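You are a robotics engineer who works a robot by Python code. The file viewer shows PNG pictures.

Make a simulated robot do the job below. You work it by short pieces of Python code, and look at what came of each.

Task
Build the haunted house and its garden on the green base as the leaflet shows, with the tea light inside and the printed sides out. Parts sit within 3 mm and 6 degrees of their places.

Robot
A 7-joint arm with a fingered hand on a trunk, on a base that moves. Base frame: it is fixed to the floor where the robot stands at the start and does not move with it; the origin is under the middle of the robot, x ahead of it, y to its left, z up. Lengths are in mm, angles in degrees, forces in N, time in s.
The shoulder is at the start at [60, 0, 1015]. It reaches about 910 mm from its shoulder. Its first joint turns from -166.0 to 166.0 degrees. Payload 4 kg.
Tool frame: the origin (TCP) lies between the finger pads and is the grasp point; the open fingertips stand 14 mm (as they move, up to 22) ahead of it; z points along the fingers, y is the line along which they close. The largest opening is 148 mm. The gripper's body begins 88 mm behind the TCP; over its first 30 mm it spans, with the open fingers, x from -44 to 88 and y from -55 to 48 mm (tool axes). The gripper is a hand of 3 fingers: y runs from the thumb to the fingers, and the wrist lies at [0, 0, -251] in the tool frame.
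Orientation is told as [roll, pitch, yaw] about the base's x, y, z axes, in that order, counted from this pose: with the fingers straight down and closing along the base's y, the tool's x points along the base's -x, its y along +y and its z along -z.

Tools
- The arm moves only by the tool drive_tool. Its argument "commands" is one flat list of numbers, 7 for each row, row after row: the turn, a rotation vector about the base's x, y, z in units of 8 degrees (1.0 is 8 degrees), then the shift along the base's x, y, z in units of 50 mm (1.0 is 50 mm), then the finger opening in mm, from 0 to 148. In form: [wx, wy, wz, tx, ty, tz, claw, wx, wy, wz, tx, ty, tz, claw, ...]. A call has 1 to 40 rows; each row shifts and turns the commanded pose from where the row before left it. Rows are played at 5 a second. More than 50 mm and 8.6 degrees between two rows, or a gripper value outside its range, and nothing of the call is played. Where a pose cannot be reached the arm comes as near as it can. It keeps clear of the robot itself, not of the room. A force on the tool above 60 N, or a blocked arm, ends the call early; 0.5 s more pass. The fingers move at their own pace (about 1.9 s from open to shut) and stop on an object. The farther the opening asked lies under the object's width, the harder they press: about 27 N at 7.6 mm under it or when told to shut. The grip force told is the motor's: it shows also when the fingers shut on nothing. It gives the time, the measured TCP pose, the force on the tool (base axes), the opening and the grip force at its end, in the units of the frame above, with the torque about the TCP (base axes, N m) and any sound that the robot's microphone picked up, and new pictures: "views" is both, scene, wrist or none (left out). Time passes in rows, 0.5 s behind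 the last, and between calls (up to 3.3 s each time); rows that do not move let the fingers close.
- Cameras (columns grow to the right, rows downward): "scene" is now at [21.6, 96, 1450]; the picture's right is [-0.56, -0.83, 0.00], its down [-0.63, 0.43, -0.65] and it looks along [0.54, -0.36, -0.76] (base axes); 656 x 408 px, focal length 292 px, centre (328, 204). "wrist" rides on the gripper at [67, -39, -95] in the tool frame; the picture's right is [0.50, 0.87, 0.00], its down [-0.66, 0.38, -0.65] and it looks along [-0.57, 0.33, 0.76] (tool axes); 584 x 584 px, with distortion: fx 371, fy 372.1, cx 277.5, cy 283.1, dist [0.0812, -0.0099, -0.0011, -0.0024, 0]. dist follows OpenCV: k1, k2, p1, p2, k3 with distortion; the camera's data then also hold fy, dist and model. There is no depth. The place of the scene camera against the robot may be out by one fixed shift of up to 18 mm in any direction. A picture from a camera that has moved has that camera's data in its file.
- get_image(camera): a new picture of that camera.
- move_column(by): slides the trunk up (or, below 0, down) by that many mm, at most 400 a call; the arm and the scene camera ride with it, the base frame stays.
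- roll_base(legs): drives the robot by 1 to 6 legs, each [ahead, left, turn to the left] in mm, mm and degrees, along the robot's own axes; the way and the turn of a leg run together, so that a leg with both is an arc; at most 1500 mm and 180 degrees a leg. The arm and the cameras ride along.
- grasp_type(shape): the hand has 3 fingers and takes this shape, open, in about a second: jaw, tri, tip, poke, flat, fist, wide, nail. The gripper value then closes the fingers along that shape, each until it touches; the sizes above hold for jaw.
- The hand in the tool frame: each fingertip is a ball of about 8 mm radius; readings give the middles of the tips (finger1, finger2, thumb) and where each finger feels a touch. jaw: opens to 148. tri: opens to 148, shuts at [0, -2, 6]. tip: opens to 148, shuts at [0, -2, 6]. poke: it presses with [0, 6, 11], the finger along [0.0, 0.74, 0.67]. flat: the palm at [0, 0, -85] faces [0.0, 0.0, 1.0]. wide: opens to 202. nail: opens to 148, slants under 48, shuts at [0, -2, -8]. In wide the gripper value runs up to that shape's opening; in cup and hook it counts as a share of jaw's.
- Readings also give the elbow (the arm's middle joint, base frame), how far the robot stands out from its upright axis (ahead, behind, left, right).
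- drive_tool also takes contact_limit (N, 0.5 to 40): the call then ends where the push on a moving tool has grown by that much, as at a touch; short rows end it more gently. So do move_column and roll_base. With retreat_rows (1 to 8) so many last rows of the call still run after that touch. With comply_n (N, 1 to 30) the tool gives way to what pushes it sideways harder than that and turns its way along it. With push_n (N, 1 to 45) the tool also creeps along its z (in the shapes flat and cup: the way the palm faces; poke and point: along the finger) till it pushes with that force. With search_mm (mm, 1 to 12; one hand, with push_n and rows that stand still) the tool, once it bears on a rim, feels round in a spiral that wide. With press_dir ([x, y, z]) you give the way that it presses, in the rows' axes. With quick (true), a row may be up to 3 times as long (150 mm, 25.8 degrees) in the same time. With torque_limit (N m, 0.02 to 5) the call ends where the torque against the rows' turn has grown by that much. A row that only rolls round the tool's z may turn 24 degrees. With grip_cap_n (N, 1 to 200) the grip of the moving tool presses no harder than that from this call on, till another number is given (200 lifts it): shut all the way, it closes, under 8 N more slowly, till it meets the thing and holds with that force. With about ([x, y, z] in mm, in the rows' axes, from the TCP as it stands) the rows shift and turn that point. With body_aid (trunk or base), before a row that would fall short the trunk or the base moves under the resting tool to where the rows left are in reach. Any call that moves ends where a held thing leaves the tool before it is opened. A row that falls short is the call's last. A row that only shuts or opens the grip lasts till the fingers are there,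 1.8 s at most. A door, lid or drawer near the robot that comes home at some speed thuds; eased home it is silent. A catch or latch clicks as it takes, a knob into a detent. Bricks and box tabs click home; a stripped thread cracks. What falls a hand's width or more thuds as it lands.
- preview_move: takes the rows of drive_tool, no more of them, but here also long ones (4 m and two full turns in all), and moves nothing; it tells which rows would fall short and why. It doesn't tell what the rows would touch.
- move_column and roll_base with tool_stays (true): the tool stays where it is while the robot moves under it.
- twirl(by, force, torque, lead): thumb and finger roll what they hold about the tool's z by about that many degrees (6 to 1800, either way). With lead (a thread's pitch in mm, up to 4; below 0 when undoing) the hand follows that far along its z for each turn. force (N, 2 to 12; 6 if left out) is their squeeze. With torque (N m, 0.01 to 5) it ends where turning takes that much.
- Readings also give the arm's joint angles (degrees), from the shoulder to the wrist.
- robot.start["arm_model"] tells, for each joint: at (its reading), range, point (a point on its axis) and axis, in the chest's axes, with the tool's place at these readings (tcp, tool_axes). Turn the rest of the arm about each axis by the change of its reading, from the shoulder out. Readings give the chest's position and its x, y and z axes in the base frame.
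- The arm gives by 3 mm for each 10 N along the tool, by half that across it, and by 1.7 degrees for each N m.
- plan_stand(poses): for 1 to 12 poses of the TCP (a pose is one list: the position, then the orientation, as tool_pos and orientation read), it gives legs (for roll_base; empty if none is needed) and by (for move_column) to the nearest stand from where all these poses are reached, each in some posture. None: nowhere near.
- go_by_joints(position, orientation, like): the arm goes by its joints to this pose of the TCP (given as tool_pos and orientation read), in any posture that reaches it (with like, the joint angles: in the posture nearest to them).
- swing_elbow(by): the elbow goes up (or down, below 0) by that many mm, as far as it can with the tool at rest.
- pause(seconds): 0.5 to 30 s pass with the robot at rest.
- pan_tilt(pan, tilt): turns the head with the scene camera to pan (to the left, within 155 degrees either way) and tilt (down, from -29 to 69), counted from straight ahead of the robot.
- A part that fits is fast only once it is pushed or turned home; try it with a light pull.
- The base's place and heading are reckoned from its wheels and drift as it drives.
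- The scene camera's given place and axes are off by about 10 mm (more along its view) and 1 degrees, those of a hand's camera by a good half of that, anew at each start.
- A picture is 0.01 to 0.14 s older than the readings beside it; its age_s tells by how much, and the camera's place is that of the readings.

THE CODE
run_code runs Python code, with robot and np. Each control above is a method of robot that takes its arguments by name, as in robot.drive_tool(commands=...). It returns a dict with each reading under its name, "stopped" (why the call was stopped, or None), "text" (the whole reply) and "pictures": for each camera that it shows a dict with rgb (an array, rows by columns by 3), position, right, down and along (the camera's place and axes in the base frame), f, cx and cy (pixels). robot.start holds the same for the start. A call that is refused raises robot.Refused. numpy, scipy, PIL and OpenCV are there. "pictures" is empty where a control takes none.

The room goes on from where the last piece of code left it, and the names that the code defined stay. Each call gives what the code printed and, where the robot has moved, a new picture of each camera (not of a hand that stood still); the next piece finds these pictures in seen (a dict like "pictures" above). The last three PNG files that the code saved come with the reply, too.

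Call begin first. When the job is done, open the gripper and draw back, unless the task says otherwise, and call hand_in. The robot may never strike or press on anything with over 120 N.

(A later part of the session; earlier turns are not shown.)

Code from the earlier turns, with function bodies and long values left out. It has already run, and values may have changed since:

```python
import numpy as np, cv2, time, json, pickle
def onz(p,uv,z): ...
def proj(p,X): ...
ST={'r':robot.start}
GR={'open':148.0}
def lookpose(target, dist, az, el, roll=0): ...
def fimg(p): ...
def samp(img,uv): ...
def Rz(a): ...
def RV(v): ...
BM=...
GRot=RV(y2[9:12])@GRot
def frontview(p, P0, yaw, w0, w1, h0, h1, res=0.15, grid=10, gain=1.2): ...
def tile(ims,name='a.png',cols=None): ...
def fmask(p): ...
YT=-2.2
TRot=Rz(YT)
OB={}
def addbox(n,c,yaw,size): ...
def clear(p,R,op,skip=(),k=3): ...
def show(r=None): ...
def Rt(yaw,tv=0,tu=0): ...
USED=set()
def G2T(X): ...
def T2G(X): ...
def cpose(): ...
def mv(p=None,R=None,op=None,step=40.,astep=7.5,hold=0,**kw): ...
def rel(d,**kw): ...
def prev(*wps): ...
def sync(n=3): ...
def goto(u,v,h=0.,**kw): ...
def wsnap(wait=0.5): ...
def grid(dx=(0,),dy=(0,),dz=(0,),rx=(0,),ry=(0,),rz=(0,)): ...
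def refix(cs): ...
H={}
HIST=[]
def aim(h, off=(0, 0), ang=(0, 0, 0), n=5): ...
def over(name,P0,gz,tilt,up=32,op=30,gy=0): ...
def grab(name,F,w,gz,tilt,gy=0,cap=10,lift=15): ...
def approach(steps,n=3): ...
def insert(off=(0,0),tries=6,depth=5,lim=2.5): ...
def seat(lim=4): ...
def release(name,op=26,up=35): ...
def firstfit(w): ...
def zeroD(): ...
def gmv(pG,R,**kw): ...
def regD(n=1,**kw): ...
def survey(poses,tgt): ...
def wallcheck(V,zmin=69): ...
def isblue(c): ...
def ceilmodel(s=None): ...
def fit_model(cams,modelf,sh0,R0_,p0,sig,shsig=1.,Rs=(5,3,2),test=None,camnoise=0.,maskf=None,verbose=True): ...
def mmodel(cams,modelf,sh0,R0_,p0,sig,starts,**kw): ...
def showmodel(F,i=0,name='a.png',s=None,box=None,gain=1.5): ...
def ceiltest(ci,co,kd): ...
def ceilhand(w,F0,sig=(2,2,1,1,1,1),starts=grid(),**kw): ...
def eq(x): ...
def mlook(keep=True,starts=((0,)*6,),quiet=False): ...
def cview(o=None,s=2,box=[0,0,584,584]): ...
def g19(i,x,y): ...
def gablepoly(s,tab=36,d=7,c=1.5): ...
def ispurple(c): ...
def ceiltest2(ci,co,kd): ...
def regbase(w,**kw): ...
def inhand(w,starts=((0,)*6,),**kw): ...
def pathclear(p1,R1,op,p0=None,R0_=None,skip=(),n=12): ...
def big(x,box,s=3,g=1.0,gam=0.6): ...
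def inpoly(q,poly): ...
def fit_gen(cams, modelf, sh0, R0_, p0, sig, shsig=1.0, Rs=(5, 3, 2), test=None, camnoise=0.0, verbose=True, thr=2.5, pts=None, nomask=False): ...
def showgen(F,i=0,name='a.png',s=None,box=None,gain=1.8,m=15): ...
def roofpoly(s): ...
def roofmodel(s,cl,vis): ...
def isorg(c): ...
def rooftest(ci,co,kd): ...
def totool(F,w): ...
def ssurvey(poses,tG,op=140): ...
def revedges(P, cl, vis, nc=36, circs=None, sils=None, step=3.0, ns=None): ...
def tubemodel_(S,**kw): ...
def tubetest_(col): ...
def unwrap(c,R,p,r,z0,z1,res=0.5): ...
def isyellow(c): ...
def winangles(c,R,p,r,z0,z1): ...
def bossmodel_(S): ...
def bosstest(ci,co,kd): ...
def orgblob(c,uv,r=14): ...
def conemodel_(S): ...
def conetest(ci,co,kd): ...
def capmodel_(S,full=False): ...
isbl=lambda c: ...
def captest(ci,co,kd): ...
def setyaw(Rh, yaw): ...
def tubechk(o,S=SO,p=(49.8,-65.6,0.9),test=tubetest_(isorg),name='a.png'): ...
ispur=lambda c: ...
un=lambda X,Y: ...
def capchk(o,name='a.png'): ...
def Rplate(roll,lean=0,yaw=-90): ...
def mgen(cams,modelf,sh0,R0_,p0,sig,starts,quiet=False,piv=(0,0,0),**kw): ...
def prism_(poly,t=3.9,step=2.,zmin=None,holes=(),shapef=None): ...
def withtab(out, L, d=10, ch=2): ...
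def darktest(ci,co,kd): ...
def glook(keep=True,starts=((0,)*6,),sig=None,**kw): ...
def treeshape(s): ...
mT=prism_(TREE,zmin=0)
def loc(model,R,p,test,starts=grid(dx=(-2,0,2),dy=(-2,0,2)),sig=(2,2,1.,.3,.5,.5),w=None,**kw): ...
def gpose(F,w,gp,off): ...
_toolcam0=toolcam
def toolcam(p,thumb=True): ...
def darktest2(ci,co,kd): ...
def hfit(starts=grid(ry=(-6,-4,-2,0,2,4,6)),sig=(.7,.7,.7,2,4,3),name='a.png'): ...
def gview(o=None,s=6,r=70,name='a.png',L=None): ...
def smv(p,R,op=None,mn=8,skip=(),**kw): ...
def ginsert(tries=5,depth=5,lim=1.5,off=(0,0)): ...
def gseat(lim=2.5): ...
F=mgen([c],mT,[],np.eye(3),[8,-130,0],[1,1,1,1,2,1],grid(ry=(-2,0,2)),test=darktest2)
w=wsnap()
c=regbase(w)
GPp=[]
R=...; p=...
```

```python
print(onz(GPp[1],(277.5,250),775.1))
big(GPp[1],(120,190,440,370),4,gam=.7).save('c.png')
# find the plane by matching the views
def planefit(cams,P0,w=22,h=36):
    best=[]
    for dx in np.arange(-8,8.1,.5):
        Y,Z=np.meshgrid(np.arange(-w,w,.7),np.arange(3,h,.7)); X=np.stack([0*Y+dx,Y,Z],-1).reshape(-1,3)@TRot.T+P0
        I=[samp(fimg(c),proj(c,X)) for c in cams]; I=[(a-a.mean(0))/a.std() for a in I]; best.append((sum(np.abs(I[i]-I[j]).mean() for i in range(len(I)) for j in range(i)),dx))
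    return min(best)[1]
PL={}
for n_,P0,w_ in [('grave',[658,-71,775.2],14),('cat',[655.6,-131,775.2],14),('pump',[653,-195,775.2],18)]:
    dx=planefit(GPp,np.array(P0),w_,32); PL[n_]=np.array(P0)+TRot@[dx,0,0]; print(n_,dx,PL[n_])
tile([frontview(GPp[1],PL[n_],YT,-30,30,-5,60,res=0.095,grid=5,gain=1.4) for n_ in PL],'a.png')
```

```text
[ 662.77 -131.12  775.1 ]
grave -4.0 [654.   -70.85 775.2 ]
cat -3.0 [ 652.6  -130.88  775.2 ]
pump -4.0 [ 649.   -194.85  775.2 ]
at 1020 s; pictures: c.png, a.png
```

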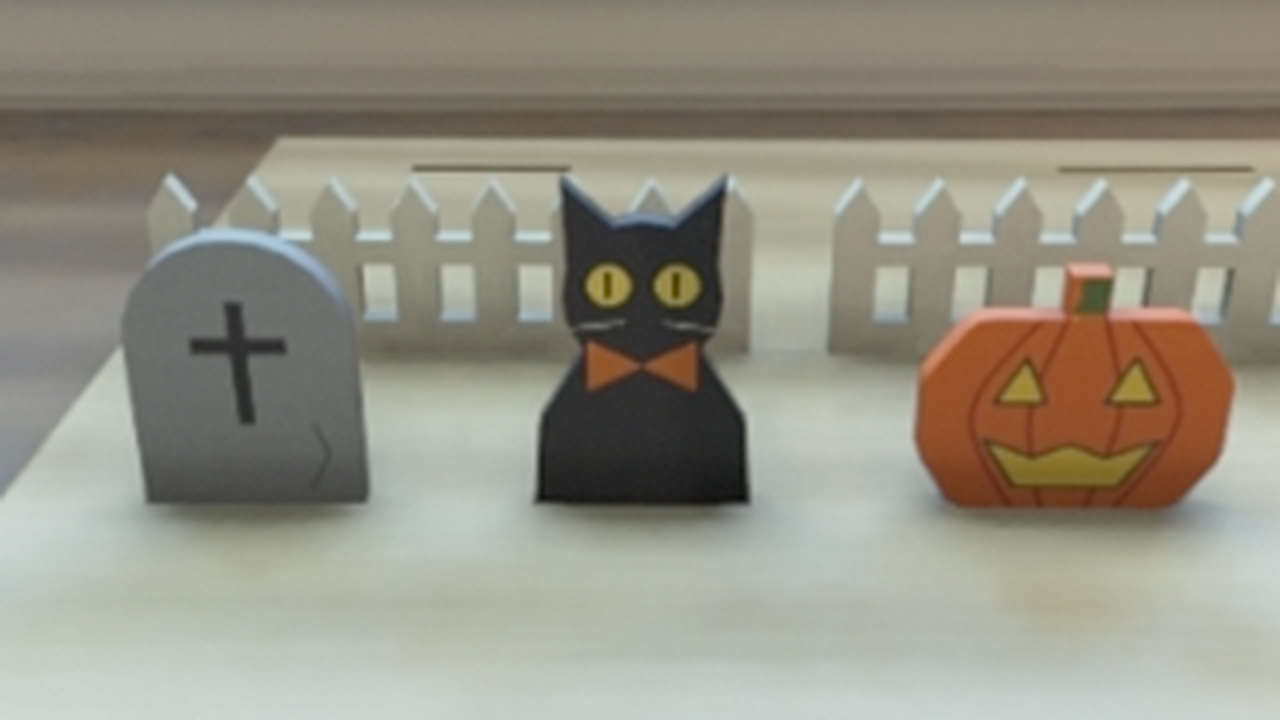

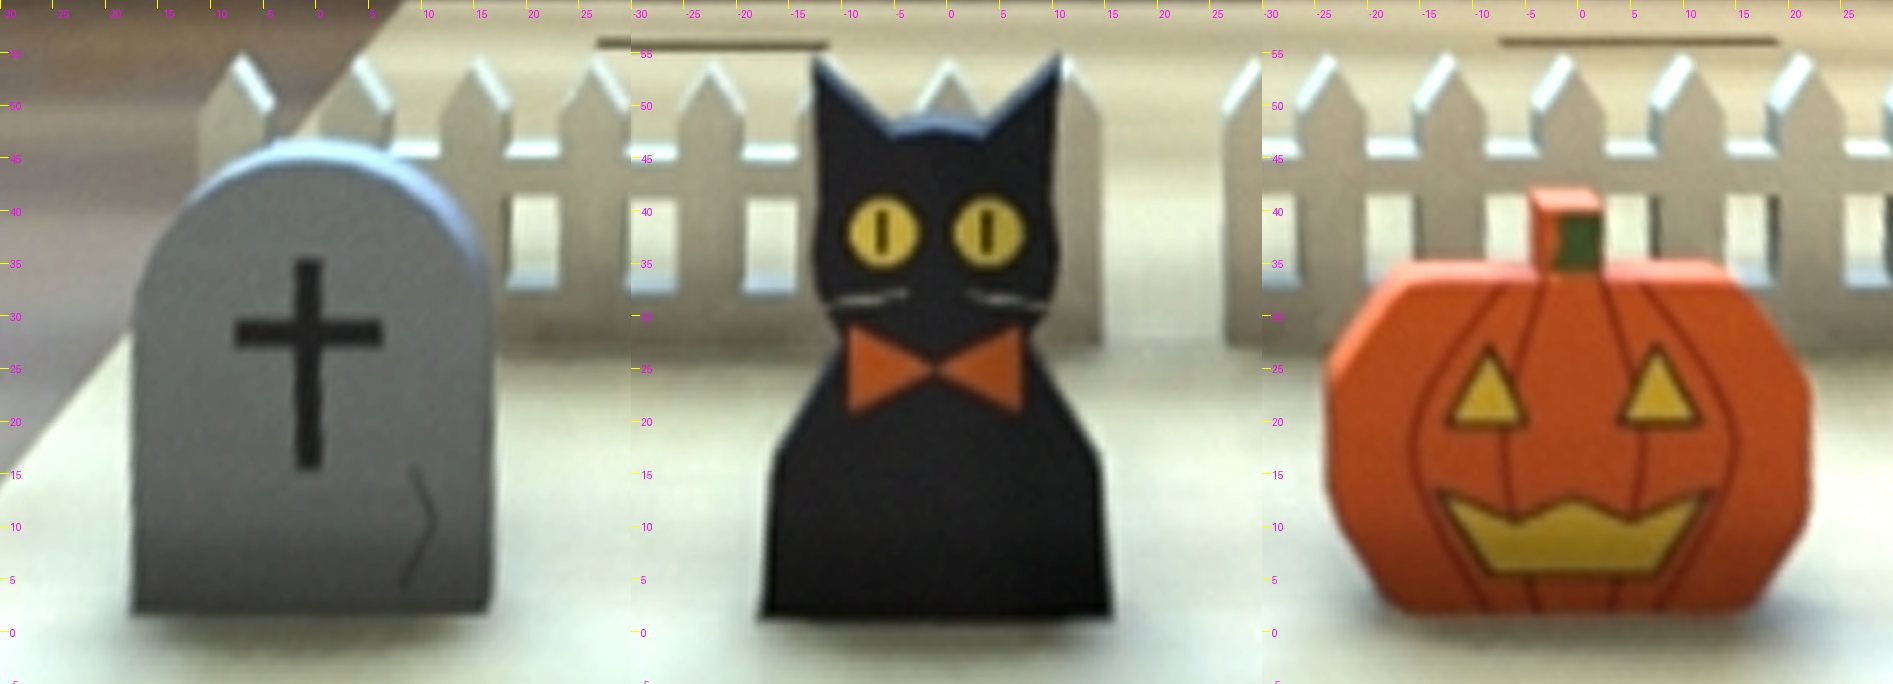

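```python
def symm(half,L):
    half=np.array(half,float); m=half[::-1]*[-1,1]
    if abs(half[-1,0])<1e-9: m=m[1:]
    return withtab(np.r_[half,m],L)
HALF={'grave':[(16.8,0),(16.8,26)]+[(16.8*np.cos(t),26+16.8*np.sin(t)) for t in np.radians([15,30,45,60,75])]+[(0,42.8)],
      'cat':[(16.5,0),(15.3,15.5),(8.7,26),(10.8,30),(11.7,35),(11.2,40),(11.5,52),(4.5,45.7),(0,46.7)],
      'pump':[(17,0),(22.7,10.5),(22.7,21.5),(15.5,31.5),(3,31.5),(3,38)]}
TAB={'grave':20,'cat':24,'pump':28}
def shp(n_):
    h=np.array(HALF[n_],float)
    def f(s):
        d=s.reshape(-1,2).copy(); d[0,1]=0
        if abs(h[-1,0])<1e-9: d[-1,0]=0
        return [symm(h+d,TAB[n_])]
    return f
isgrey=lambda c:(c[...,0]<c[...,2]*1.13+2)&(c[...,1]<c[...,2]*1.16+2)&(c[...,0]>c[...,2]*0.6)
isfing=lambda c:(c[...,2]>c[...,0]*1.6)&(c[...,2]>45)
ispumk=lambda c:(c[...,0]>c[...,2]*1.4)&(c[...,0]>c[...,1]*1.3)&(c[...,0]>35)
TEST={'grave':lambda ci,co,kd:(kd==0)&isgrey(ci)&(~isgrey(co)|(abs(ci.sum(1)-co.sum(1))>0.3*ci.sum(1))),
      'cat':lambda ci,co,kd:(kd==0)&(ci.sum(1)<0.75*co.sum(1))&(ci[:,0]<ci[:,2]*1.3+4)&(ci[:,1]<ci[:,2]*1.25+4),
      'pump':lambda ci,co,kd:(kd==0)&ispumk(ci)&~ispumk(co)}
POLY={}; ims=[]; FPL={}
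for n_ in HALF:
    h=np.array(HALF[n_]); m=prism_(symm(h,TAB[n_]),zmin=0,shapef=shp(n_),step=1.5)
    F=mgen(GPp,m,np.zeros(h.size),TRot,PL[n_]+TRot@[2,0.8,1.],[2,2,1.5,.3,.7,.5],grid(dx=(-1,1)),shsig=.6,test=TEST[n_],Rs=(4,2.5,2),camnoise=.4)
    POLY[n_]=shp(n_)(F['sh'])[0]; FPL[n_]=F; print(np.round(POLY[n_][:len(h)],1).tolist()); ims+=[showgen(F,i,None,s=5,gain=1.3,m=8) for i in (0,2)]
    addbox(n_,F['p'],YT,[4,2*POLY[n_][:,0].max(),POLY[n_][:,1].max()])
tile(ims,'a.png',cols=3)
GZ={'grave':31,'cat':37,'pump':23}
for n_,rl in [('pump',0),('cat',0),('cat',15),('cat',22),('grave',0),('grave',-10)]:
    R=GRot@Rplate(rl,-3); p=G2T([BM[n_][0],BM[n_][1],GZ[n_]])-R@[0,-2.7,6]
    print(n_,rl,[clear(p+[0,0,z],R,op_,['base'],2) for z,op_ in((0,5),(0,18),(20,18))])
```

```text
p [656.3  -70.8  776.15] rot [ 0.06 -0.41 -2.13] sd [0.55 0.29 0.45 0.14 0.33 0.23] n [60, 60, 61] scores [157, 154]
[[-16.9, 0.0], [-16.9, 26.0], [-16.5, 30.5], [-15.3, 34.5], [-12.1, 38.0], [-8.2, 40.0], [-4.1, 41.3], [-0.0, 42.0]]
p [ 653.53 -130.56  776.62] rot [ 0.02  0.03 -2.19] sd [0.54 0.24 0.44 0.06 0.17 0.23] n [70, 69, 71] scores [198, 198]
[[-16.7, 0.0], [-15.7, 13.9], [-8.3, 25.7], [-10.9, 30.0], [-11.8, 34.8], [-11.0, 40.0], [-11.8, 52.4], [-4.9, 45.9], [-0.0, 46.6]]
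p [ 650.61 -194.95  776.88] rot [-0.04  0.2  -2.23] sd [0.56 0.29 0.46 0.16 0.33 0.19] n [62, 61, 61] scores [171, 164]
[[-16.9, 0.0], [-22.7, 9.3], [-22.7, 21.8], [-15.7, 31.6], [-2.8, 31.8], [-3.1, 38.6]]
pump 0 [[(10.0, 'coneT'), (11.7, 'hceil')], [(7.8, 'hceil'), (10.0, 'coneT')], [(10.1, 'treeG3'), (11.2, 'coneT')]]
cat 0 [[(-2.1, 'hroof3'), (-2.1, 'hroof4')], [(-2.1, 'hroof3'), (-2.1, 'hroof4')], [(-1.8, 'hroof4'), (9.9, 'hroof3')]]
cat 15 [[(-0.8, 'hroof3'), (2.8, 'hroof4')], [(-0.8, 'hroof3'), (2.8, 'hroof4')], [(3.2, 'hroof4'), (7.7, 'hroof3')]]
cat 22 [[(1.9, 'hroof2'), (2.8, 'hroof3')], [(1.9, 'hroof2'), (2.8, 'hroof3')], [(6.5, 'hceil'), (8.6, 'hroof4')]]
grave 0 [[(6.2, 'hceil'), (8.1, 'hroof2')], [(4.1, 'hceil'), (8.1, 'hroof2')], [(12.1, 'hceil'), (16.1, 'hroof1')]]
grave -10 [[(6.8, 'hceil'), (14.6, 'hfront')], [(5.2, 'hceil'), (12.8, 'hfront')], [(14.0, 'hceil'), (15.7, 'hroof1')]]
at 1020 s; pictures: a.png
```

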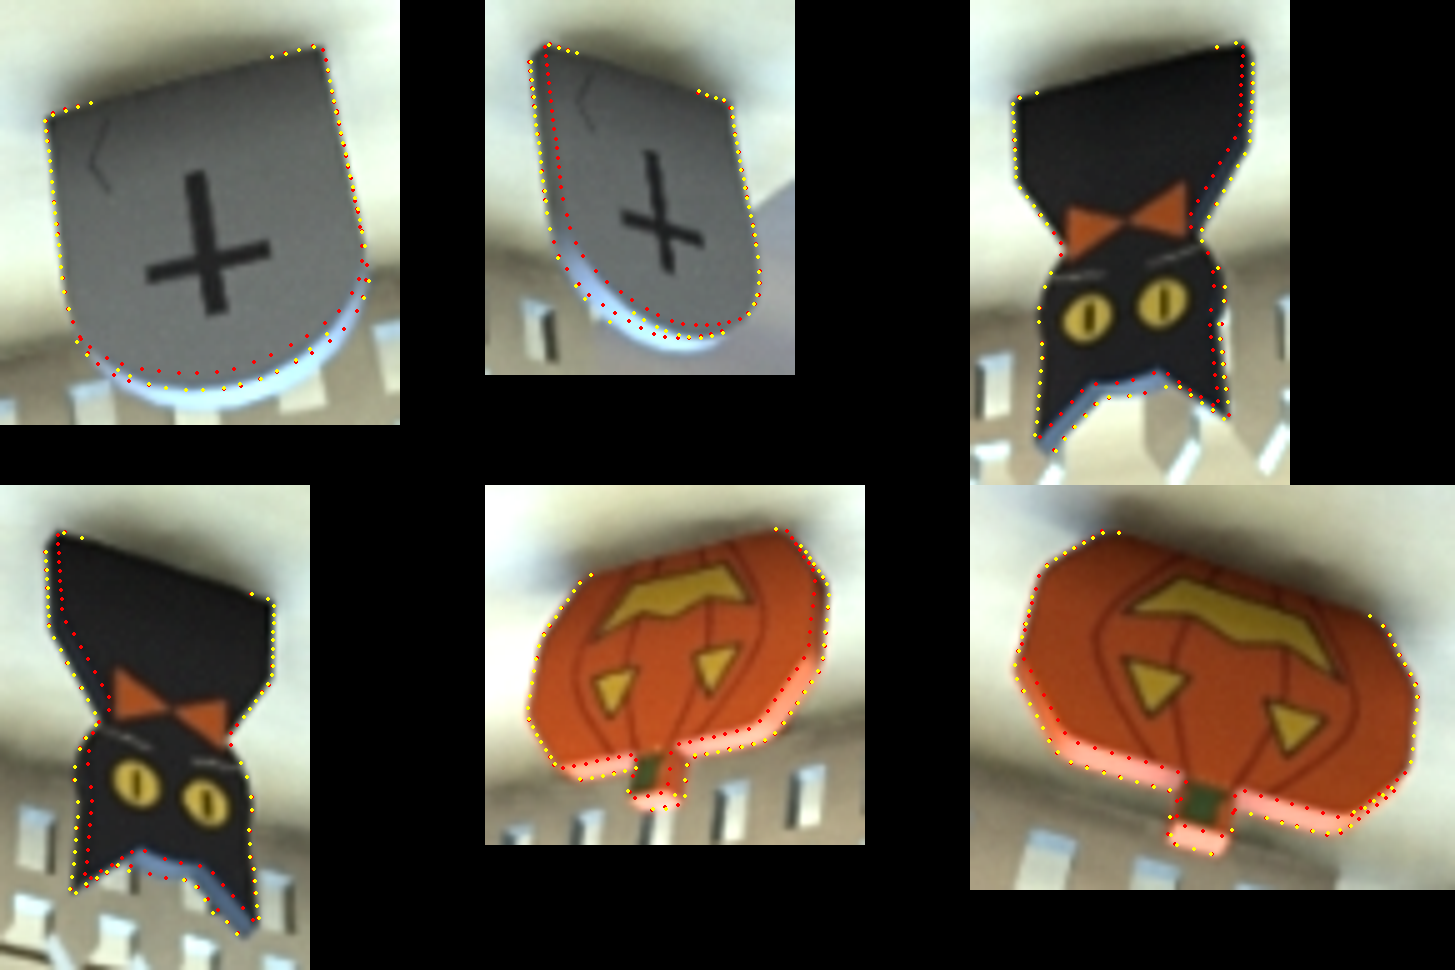

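```python
HALF['grave']=[(16.9,0),(16.9,26.6)]+[(16.9*np.cos(t),26.6+16.9*np.sin(t)) for t in np.radians([15,30,45,60,75])]+[(0,43.5)]
h=np.array(HALF['grave']); m=prism_(symm(h,20),zmin=0,shapef=shp('grave'),step=1.5)
TEST['grave']=lambda ci,co,kd:(kd==0)&(ci[:,0]<ci[:,2]*1.13+2)&(ci[:,1]<ci[:,2]*1.16+2)&~isfing(ci)&((co[:,1]>co[:,2]*1.1)|(co[:,0]>co[:,2]*1.1)|(co.sum(1)>1.5*ci.sum(1))&(co[:,0]>co[:,2]*.93))
F=mgen(GPp,m,np.zeros(h.size),TRot,FPL['grave']['p']+[0,0,.4],[1,1,.5,.3,.5,.5],grid(),shsig=.4,test=TEST['grave'],Rs=(2.5,2),camnoise=.4); POLY['grave']=shp('grave')(F['sh'])[0]; FPL['grave']=F; print(np.round(POLY['grave'][:8],1).tolist())
tile([showgen(F,i,None,s=5,gain=1.3,m=8) for i in (0,1,2)],'b.png')
# better roof obstacle: two tilted slabs and the fin
for n_ in('hroof1','hroof2','hroof3','hroof4'): OB.pop(n_)
for sg in(-1,1):
    Rb=GRot@RV([-45*sg,0,0]); OB['hroof%d'%sg]=('b',G2T([47.3,47.5+sg*30,139.8-28])-[0,0,2],Rb,np.array([72,84,4.]))
addbox('hfin',G2T([47.3,47.5,139]),3.22,[72,5,19]); addbox('hgF',G2T([24,48,78]),3.22,[4,50,36])
h22='''
def hover(name,model,test,P0,gp,roll,lean=0,op=26,up=30,R0_=None):
    R0_=TRot if R0_ is None else R0_; Rg=TRot@Rplate(roll,lean); pg=np.array(P0)+TRot@(gp+[2.7,0,0])-Rg@[0,0,6]
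    print('clear',clear(pg,Rg,op,[name,'tray']),clear(pg+[0,0,up],Rg,op,['tray'])); p1=pg+[-25,0,0]; p1[2]=max(pg[2]+up+25,890)
    t=prev((p1,Rg),(pg+[0,0,up],Rg),(pg,Rg)); assert t.startswith('every'),t
    if abs(GR['open']-op)>.1: mv(op=op,hold=5)
    smv(p1,Rg,step=30); smv(pg+[0,0,up],Rg,step=15,hold=1,mn=2)
    H.clear(); H.update(poly=1); w=wsnap(); w['_m']=_toolcam0(w)['_m'] if '_m' in _toolcam0(w) else fmask(w)
    w,F=loc(model,R0_,P0,test,w=w); print('measured-commanded',w['tp']-w['cp']); return w,F
def descend(model,test,w,F,gp):
    pg=gpose(F,w,gp,2.7); mv([pg[0],pg[1],cpose()[0][2]],step=5); r=mv(pg,step=5,contact_limit=2,hold=1)
    w=wsnap(); w['_m']=_toolcam0(w)['_m']; w,F=loc(model,F['R'],F['p'],test,starts=grid(dx=(-1,0,1),dy=(-1,1)),w=w); Rh,ph=totool(F,w); g=Rh.T@([0,0,6]-ph); print('axis point in plate frame',g,r['stopped']); return w,F,g
def pinch(name,poly,test,w,F,gp,slot,cap=12,holes=(),step=1.5,d=10.):
    Rh,ph=totool(F,w); r=rel([0,0,0],op=0,hold=3,grip_cap_n=cap); show(); r=rel([0,0,17],step=2,contact_limit=6,hold=1); show(); print(ST['r']['fingertips'])
    H.clear(); H.update(poly=poly,model=prism_(poly,zmin=lambda:H.get('zmin'),step=step,holes=holes),test=test,d=d,Rt=np.eye(3),pt=np.array([BM[slot][0],BM[slot][1],0.]),piv=np.array(gp,float),R0=Rh,R=Rh,p=ph,sig=[.25,.3,.3,.5,.8,.6],slot=BM[slot][3]); HIST.clear(); OB.pop(name,None)
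    return hfit(starts=grid(ry=(-4,-2,0,2),dx=(-.7,.7)),sig=(.7,.7,.7,2,3,2))
'''
exec(h22)
n_='pump'; gp=np.array([0,0,22.]); mP=prism_(POLY[n_],zmin=0,step=1.5)
smv([560,-170,900],Rt(-40,0)); w,F=hover(n_,mP,TEST[n_],FPL[n_]['p'],gp,0); showgen(F,0,'a.png',s=5,gain=1.3)
```

```text
p [655.59 -70.97 776.7 ] rot [-0.09  0.15 -2.16] sd [0.42 0.26 0.32 0.13 0.28 0.23] n [61, 57, 43] scores [155]
[[-16.8, 0.0], [-16.8, 26.6], [-16.3, 31.1], [-14.8, 35.1], [-12.0, 38.7], [-8.7, 41.5], [-4.4, 43.1], [-0.0, 43.8]]
clear [(15.1, 'cat'), (28.1, 'fence2'), (29.9, 'fence1')] [(9.4, 'pump'), (21.9, 'cat'), (37.2, 'fence2')]
p [ 651.86 -194.1   776.77] rot [ 0.02 -0.02 -2.22] sd [0.1  0.17 0.28 0.23 0.14 0.12] n [51] scores [49, 49, 49, 49, 49]
measured-commanded [-0.55  2.12 -1.07]
at 1029 s; pictures: scene, wrist, b.png, a.png
```

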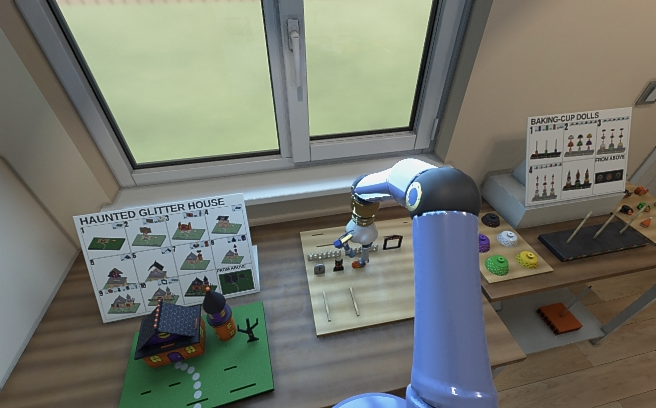

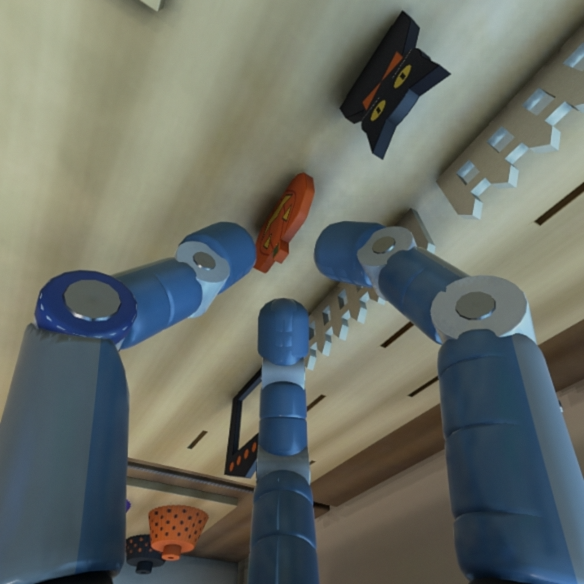

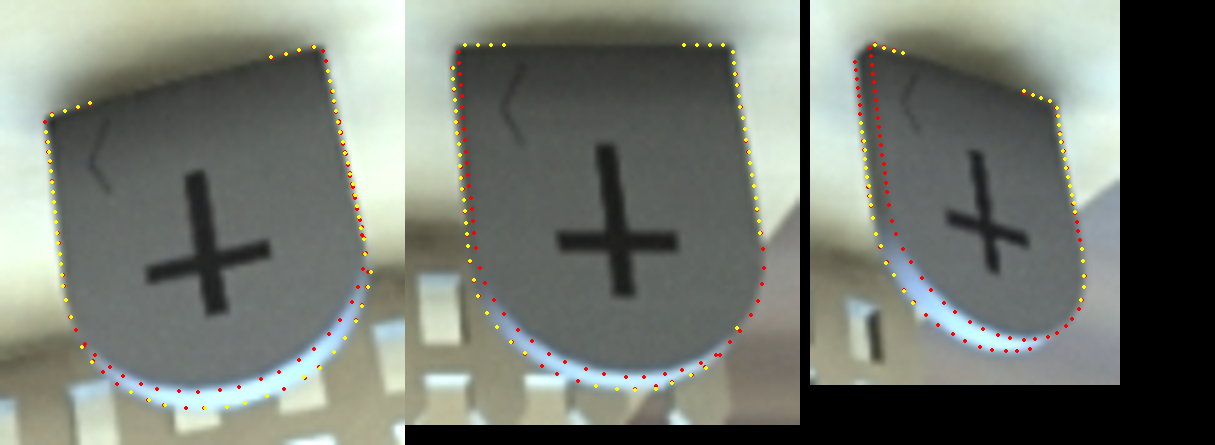

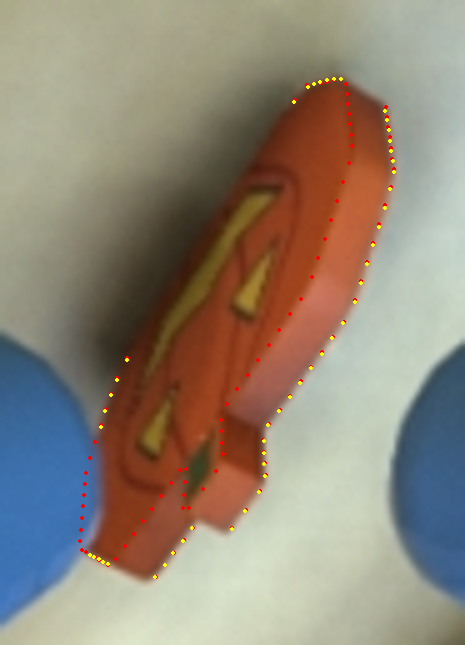

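```python
gp=np.array([0,0,25.])
w,F,g=descend(mP,TEST[n_],w,F,gp)
if abs(g[0]-2.7)>0.8: rel(TRot@[0.7*(2.7-g[0]),0,0],step=2,hold=1); w=wsnap(); w['_m']=_toolcam0(w)['_m']; w,F=loc(mP,F['R'],F['p'],TEST[n_],starts=grid(dx=(-1,0,1)),w=w); print(totool(F,w)[0].T@([0,0,6]-totool(F,w)[1]))
F=pinch(n_,POLY[n_],TEST[n_],w,F,gp,'pump'); showgen(F,0,'a.png',s=6,gain=1.3)
```

```text
p [ 651.97 -193.75  776.11] rot [ 0.18  0.01 -2.16] sd [0.09 0.15 0.21 0.21 0.15 0.1 ] n [57] scores [52, 52, 52, 52, 52]
axis point in plate frame [ 2.74 -0.15 27.12] None
t 1033.2 pos [ 654.43 -193.27  808.9 ] ori [  0.    -0.1  -92.16] F [-0.07 -0.16  0.01] Tq [0.01 0.01 0.02] open 2.9 grip 12.0 stop None q [20.7, 52.7, 17.9, 82.4, -19.3, 47.9, 5.6] ('touch', [[3.6, 1.9, 4.6], [-3.1, 2.0, 4.8], [0.0, -5.1, 6.0]])
t 1035.4 pos [ 655.19 -195.12  826.7 ] ori [  0.1   -0.1  -92.16] F [0.91 0.16 0.  ] Tq [-0.03 -0.01 -0.01] open 2.8 grip 11.5 stop None q [21.0, 51.1, 18.3, 82.1, -18.7, 49.7, 5.1] ('touch', [None, None, [0.1, -4.5, 5.7]])
[[6.6, 4.8, 5.2], [-5.9, 5.0, 5.1], [-0.1, -10.0, 5.9]]
in hand: pivot [-0.11 -3.14  7.54] rot [ 0.   -2.22 -0.34] sd [0.11 0.17 0.28 0.45 0.11 0.19] sc 37 45
at 1036 s; pictures: scene, wrist, a.png
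```

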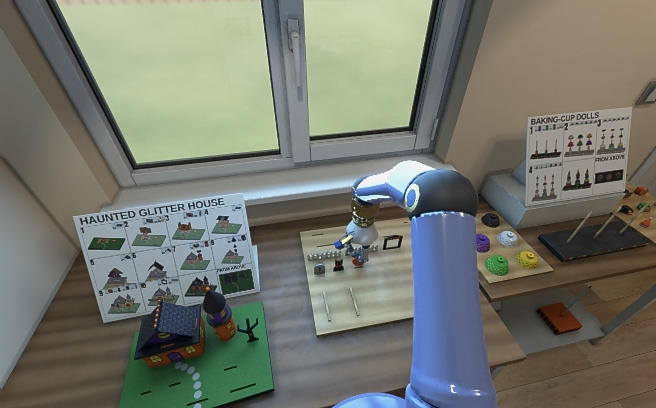

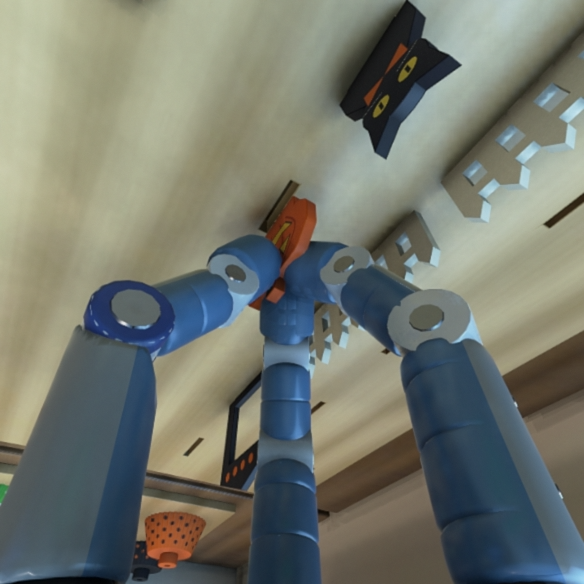

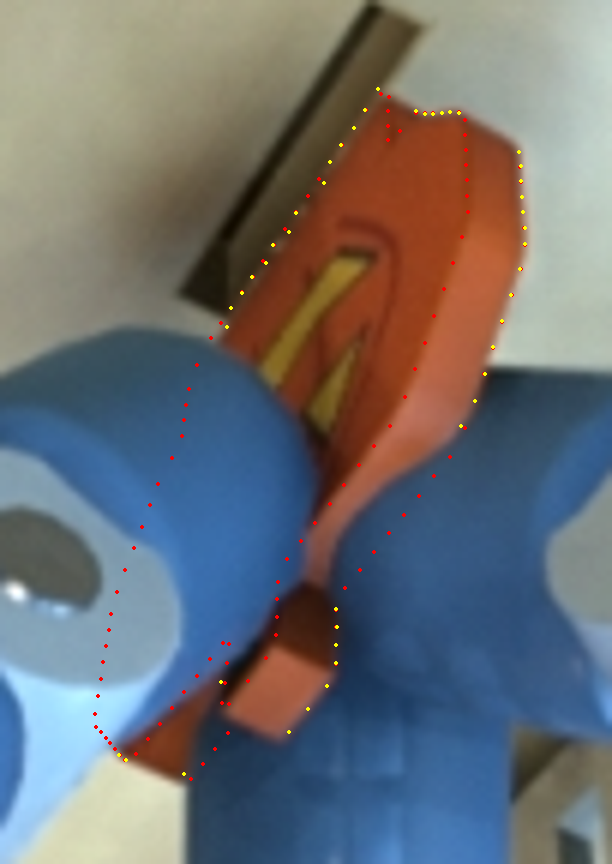

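```python
def carry(z=900,via=([420,-20],),h=38):
    p=cpose()[0]; mv([p[0],p[1],max(p[2],870)],step=12); Rd=GRot@H['Rt']@H['R'].T; pd=G2T(H['pt'])-Rd@H['p']
    for v_ in via: smv([v_[0],v_[1],z],Rd,mn=15,step=30)
    smv([pd[0]-25,pd[1],z],Rd,mn=12,step=25); smv(pd+[-8,0,h],Rd,mn=4,step=12,hold=1); H['R0']=H['R'].copy()
    return glook(coarse=3,starts=grid(ry=(-2,0,2)))
def gapproach(steps,mn=3):
    for h,off in steps:
        p,R=aim(h,off,n=3); b=pathclear(p,R,4,skip=['base']); assert b[0]>mn,b
        r=mv(p,R,step=6,astep=2,hold=1,contact_limit=2); o=glook(starts=grid(ry=(-1.5,0,1.5)))
        if r['stopped']: show(); return False
    return True
o=carry(); gapproach([(16,(-3,0)),(7,(0,0))]); gview(r=75)
```

```text
pos [-5.55  0.39 28.  ] ang [ 0.05 -0.86  0.47] D [ 1.68 -0.21 -0.05] hand [ 0.04 -1.6  32.46] [-0.08 -0.97  0.52] sc 37 nb 123 sd [0.23 0.22 0.12] F [-0.05 -0.22  0.17]
pos [-2.85  0.6  16.49] ang [-0.31 -0.21 -0.13] D [1.73 0.6  0.41] hand [ 0.06 -1.62 32.42] [-0.07 -1.03  0.41] sc 37 nb 120 sd [0.2  0.19 0.11] F [-0.29  0.09  0.01]
pos [-0.72  0.34  6.47] ang [-0.37 -0.34 -0.01] D [ 0.74  0.78 -0.36] hand [ 0.1  -1.57 32.39] [-0.05 -1.12  0.48] sc 37 nb 119 sd [0.23 0.17 0.11] F [0.18 0.03 0.23]
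at 1047 s; pictures: scene, wrist, a.png
```

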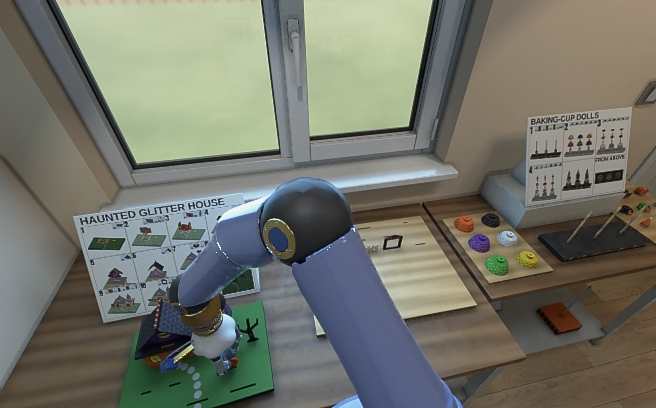

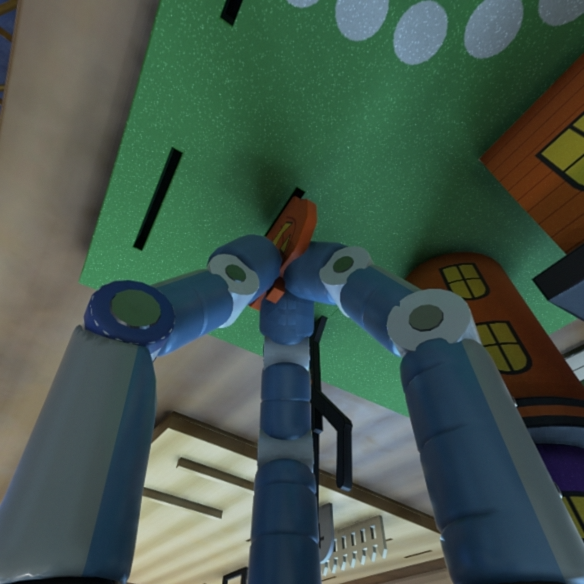

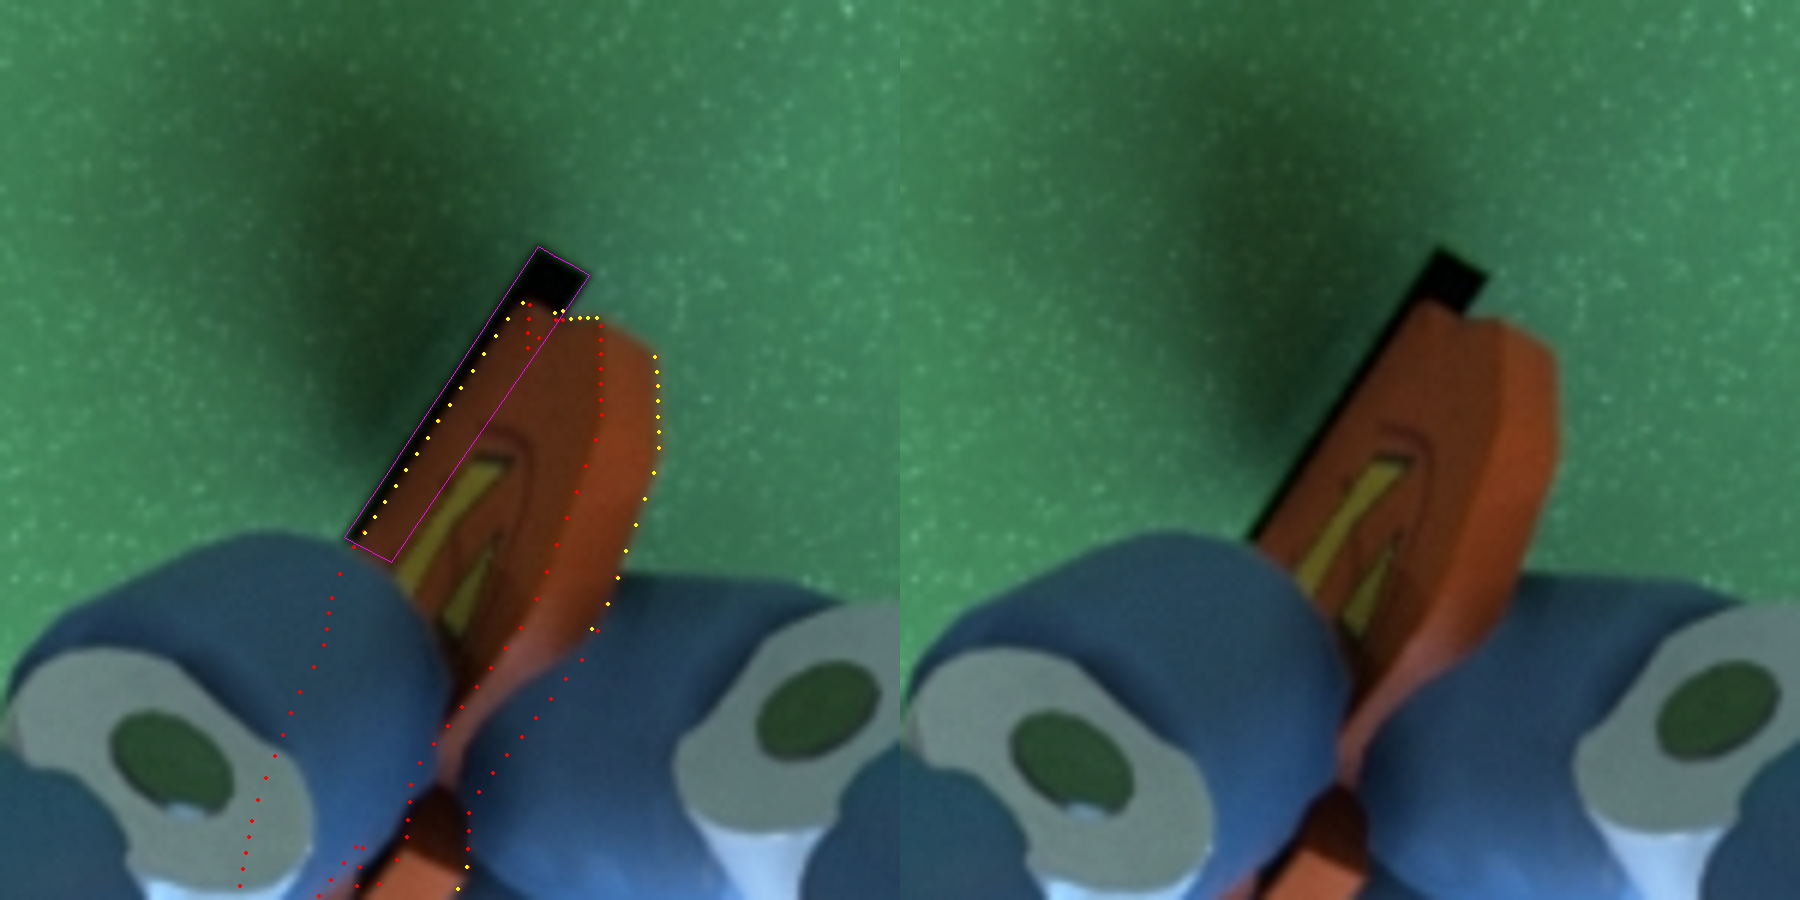

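```python
ok=ginsert(tries=4,lim=2)
if ok: print('seated',gseat())
gview(r=75)
```

```text
pos [-1.18  0.42  1.39] ang [ 0.55 -0.01 -0.06] D [ 0.23  0.43 -0.46] hand [ 0.18 -1.57 32.34] [ 0.15 -1.2   0.51] sc 38 nb 113 sd [0.17 0.16 0.09] F [ 0.19  0.22 -0.46]
pos [-0.72  0.31 -4.16] ang [ 0.8  -0.24  0.04] D [ 0.22 -0.09  0.76] hand [ 0.51 -1.48 32.37] [ 0.37 -1.37  0.62] sc 25 nb 108 sd [0.21 0.15 0.09] F [ 0.07  0.35 -0.02]
IN at try 1
pos [-0.18  0.34 -8.51] ang [0.78 0.14 0.01] D [ 1.05 -0.1  -0.08] hand [ 0.54 -1.68 32.3 ] [ 0.29 -1.05  0.59] sc 22 nb 106 sd [0.18 0.14 0.09] F [-0.25  0.71  1.82]
seated False
at 1053 s; pictures: scene, wrist, a.png
```

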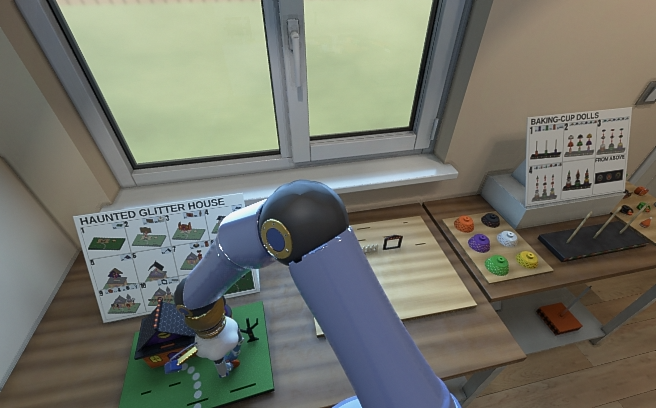

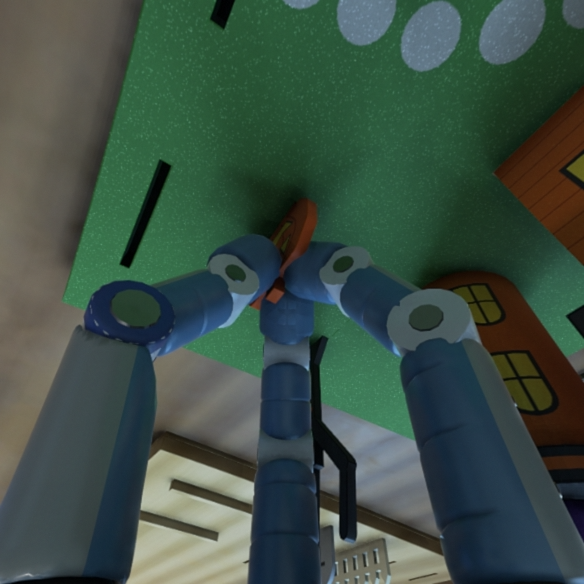

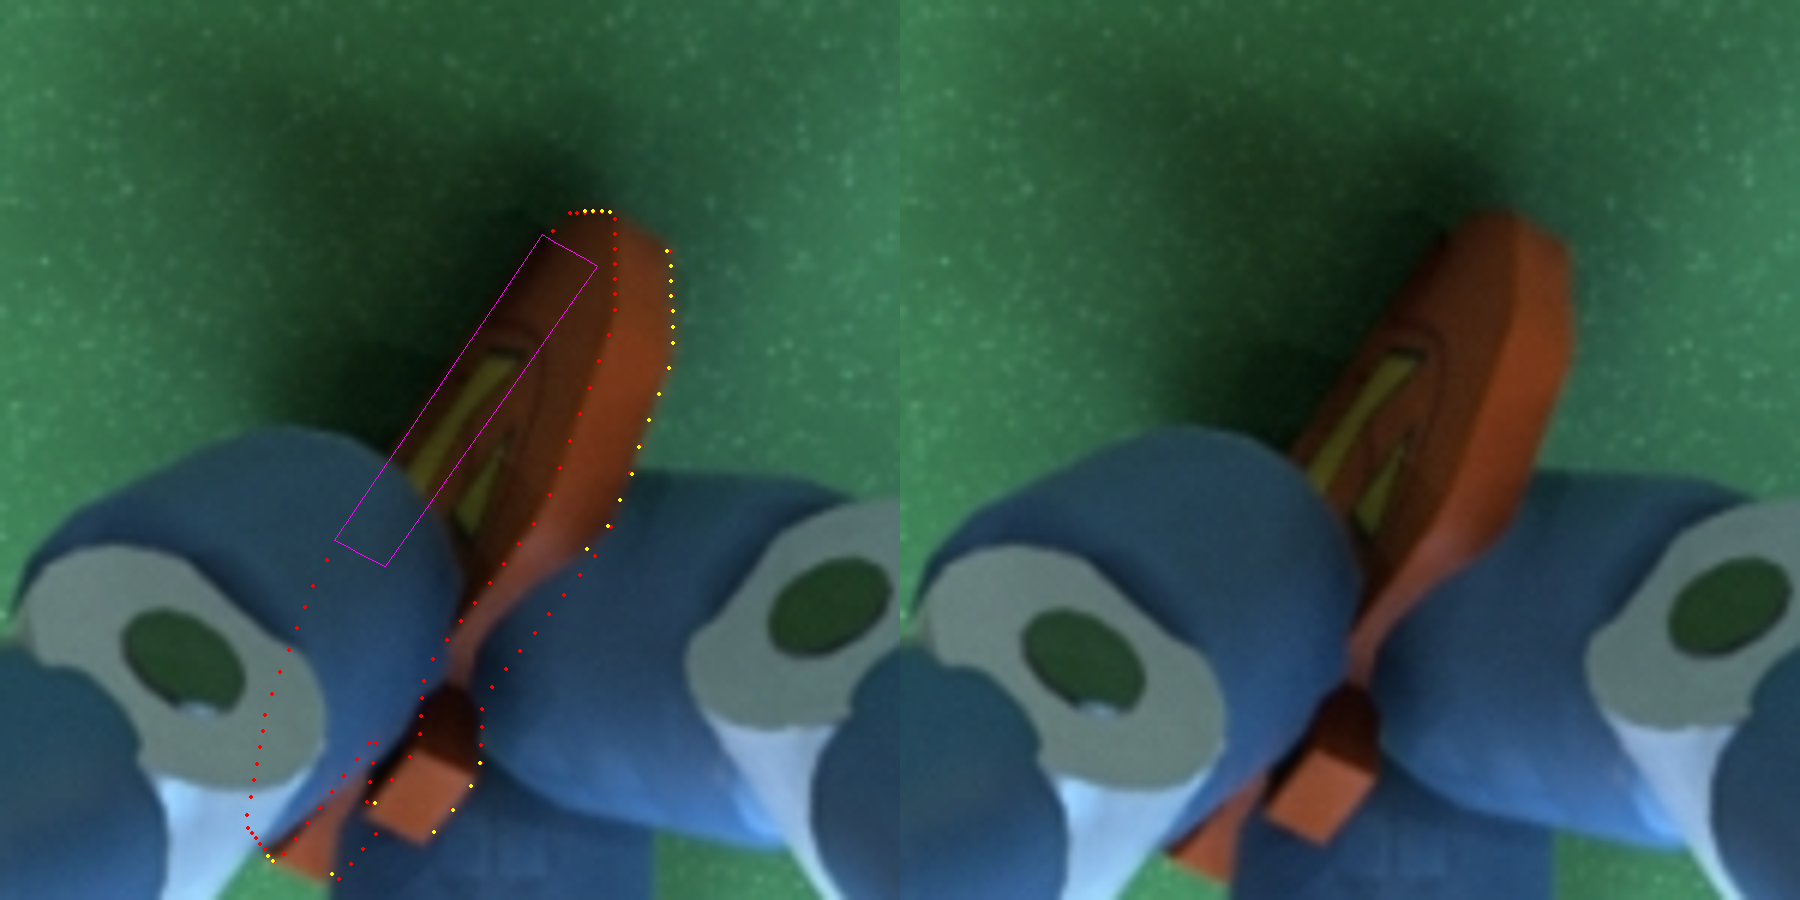

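```python
def grelease(slot,op=18,up=35,back=3):
    rel([0,0,0.3]); rel([0,0,0],op=op,hold=3); USED.add(slot); r=rel([-0,0,up],step=6,contact_limit=2.5,hold=1); 
    if r['stopped']: show()
    H.pop('poly',None)
grelease('pump'); addbox('pumpG',G2T([-44,-72,0]),3.22,[4,46,39])
p,R=cpose(); smv(p+[-45,0,20],R,step=15); mv(op=140,hold=5)
V=ssurvey([(220,-10,35),(220,30,35)],[-44,-60,20])
F=mgen(V,mP,[],np.eye(3),[-44,-72,0],[1,1,2,1,2,1],grid(dz=(0,1.5)),test=TEST['pump']); tile([showgen(F,i,None,s=7,gain=1.3) for i in range(2)],'a.png')
```

```text
reg [ 1.57 -1.05  0.11  0.11 -0.01  0.04] sd [0.08 0.18 0.21 0.04 0.05 0.03] n [90, 86, 0, 54] med 0.09
reg [ 1.29 -0.48 -0.47  0.04  0.04  0.1 ] sd [0.12 0.18 0.13 0.03 0.04 0.03] n [127, 86, 0, 82] med 0.11
p [-44.51 -72.36   0.12] rot [0.29 1.64 0.32] sd [0.11 0.07 0.07 0.19 0.28 0.24] n [65, 67] scores [108, 108]
at 1066 s; pictures: scene, wrist, a.png
```

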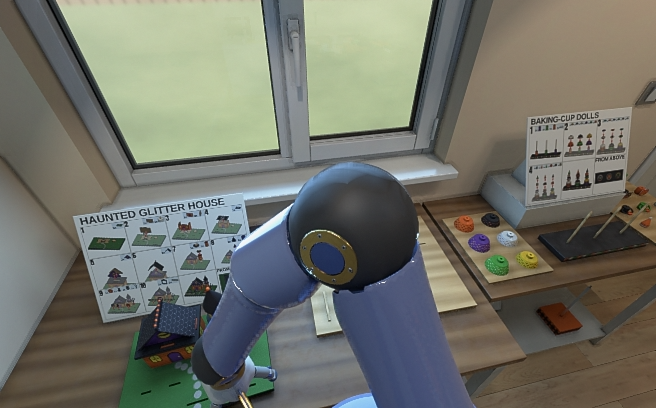

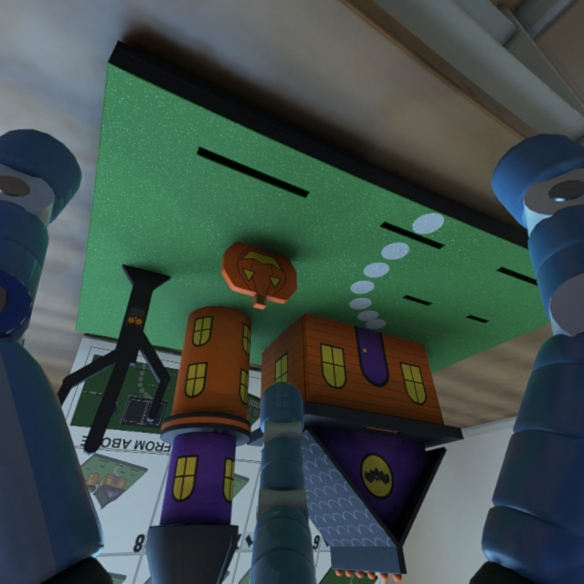

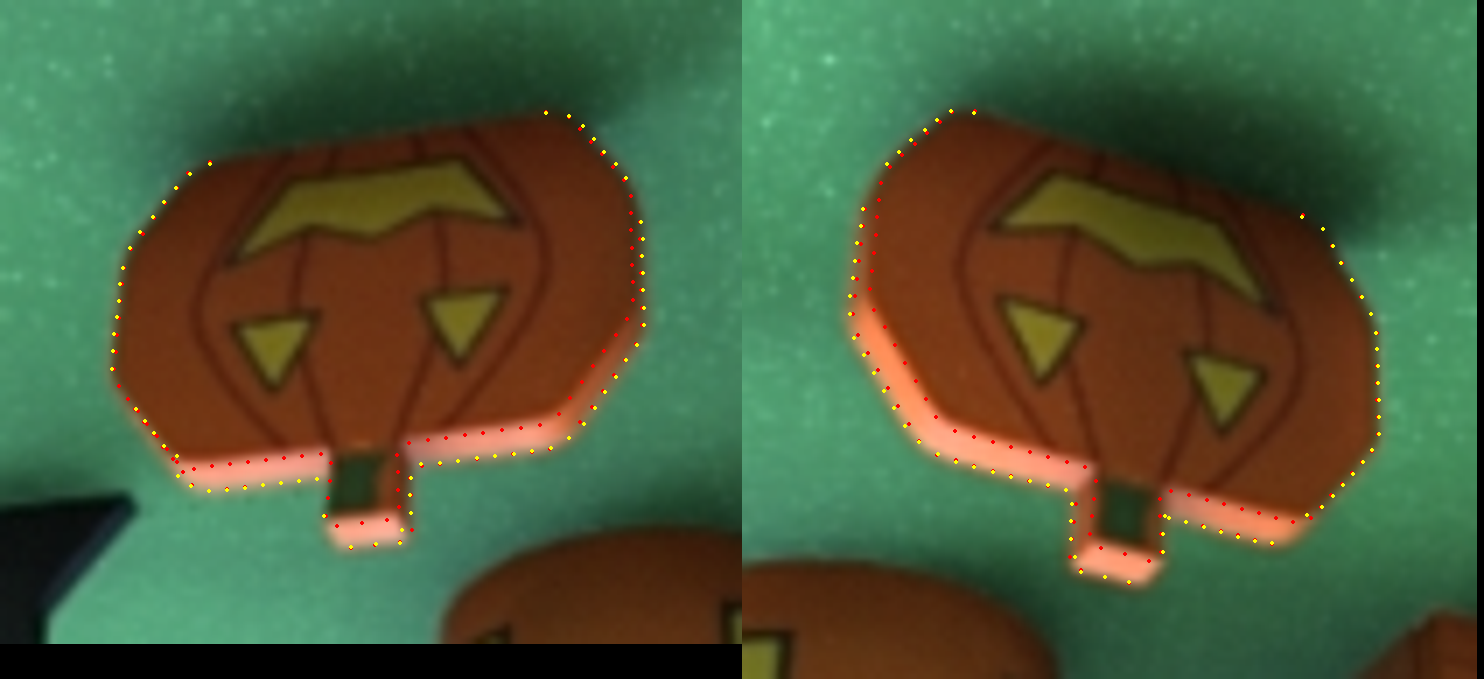

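```python
print([ (n_,OB[n_][1]) for n_ in('hroof-1','hroof1')], OB['hroof1'][2][:,1])
for rl in (0,20,30,38,-30):
    R=GRot@Rplate(rl,-3.3); p=G2T([-44,52,38])-R@[0,-3,6]
    print(rl,[clear(p+[0,0,z],R,op_,['base'],2) for z,op_ in((0,4),(0,16),(15,16),(30,16))])
for rl in (0,-10,-20):
    R=GRot@Rplate(rl,-3.3); p=G2T([-44,112,35])-R@[0,-3,6]
    print('grave',rl,[clear(p+[0,0,z],R,op_,['base'],2) for z,op_ in((0,4),(0,16),(15,16))])
```

```text
[('hroof-1', array([522.09, 287.16, 889.2 ])), ('hroof1', array([518.72, 347.06, 889.22]))] [-0.04  0.71 -0.71]
0 [[(-3.7, 'hroof1'), (-3.5, 'hfin')], [(-3.7, 'hroof1'), (-3.5, 'hfin')], [(-3.5, 'hfin'), (3.3, 'hroof1')], [(3.1, 'hfin'), (15.5, 'hroof-1')]]
20 [[(3.3, 'hroof-1'), (5.5, 'hfin')], [(3.3, 'hroof-1'), (5.1, 'hceil')], [(5.5, 'hfin'), (5.6, 'hceil')], [(9.8, 'hfin'), (14.0, 'hceil')]]
30 [[(7.2, 'hceil'), (9.4, 'hroof-1')], [(5.9, 'hceil'), (9.4, 'hroof-1')], [(5.4, 'hceil'), (13.5, 'hfront')], [(8.1, 'hceil'), (14.3, 'hroof1')]]
38 [[(7.8, 'hceil'), (13.5, 'hroof-1')], [(6.9, 'hceil'), (13.5, 'hroof-1')], [(6.2, 'hceil'), (14.0, 'hfront')], [(5.9, 'hceil'), (14.0, 'hfront')]]
-30 [[(7.2, 'hceil'), (14.5, 'hroof1')], [(6.0, 'hceil'), (13.8, 'hfront')], [(5.4, 'hceil'), (13.8, 'hfront')], [(8.2, 'hceil'), (14.4, 'hroof-1')]]
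grave 0 [[(6.2, 'hceil'), (14.2, 'hfront')], [(4.4, 'hceil'), (12.3, 'hfront')], [(11.5, 'hceil'), (15.7, 'hroof1')]]
grave -10 [[(8.0, 'hceil'), (15.3, 'hfront')], [(6.9, 'hceil'), (13.9, 'hfront')], [(13.3, 'hceil'), (15.0, 'hroof1')]]
grave -20 [[(10.3, 'hceil'), (16.5, 'hroof1')], [(8.9, 'hceil'), (14.8, 'hroof1')], [(14.5, 'hceil'), (14.7, 'hroof1')]]
at 1066 s; pictures: none, as the robot has not moved
```

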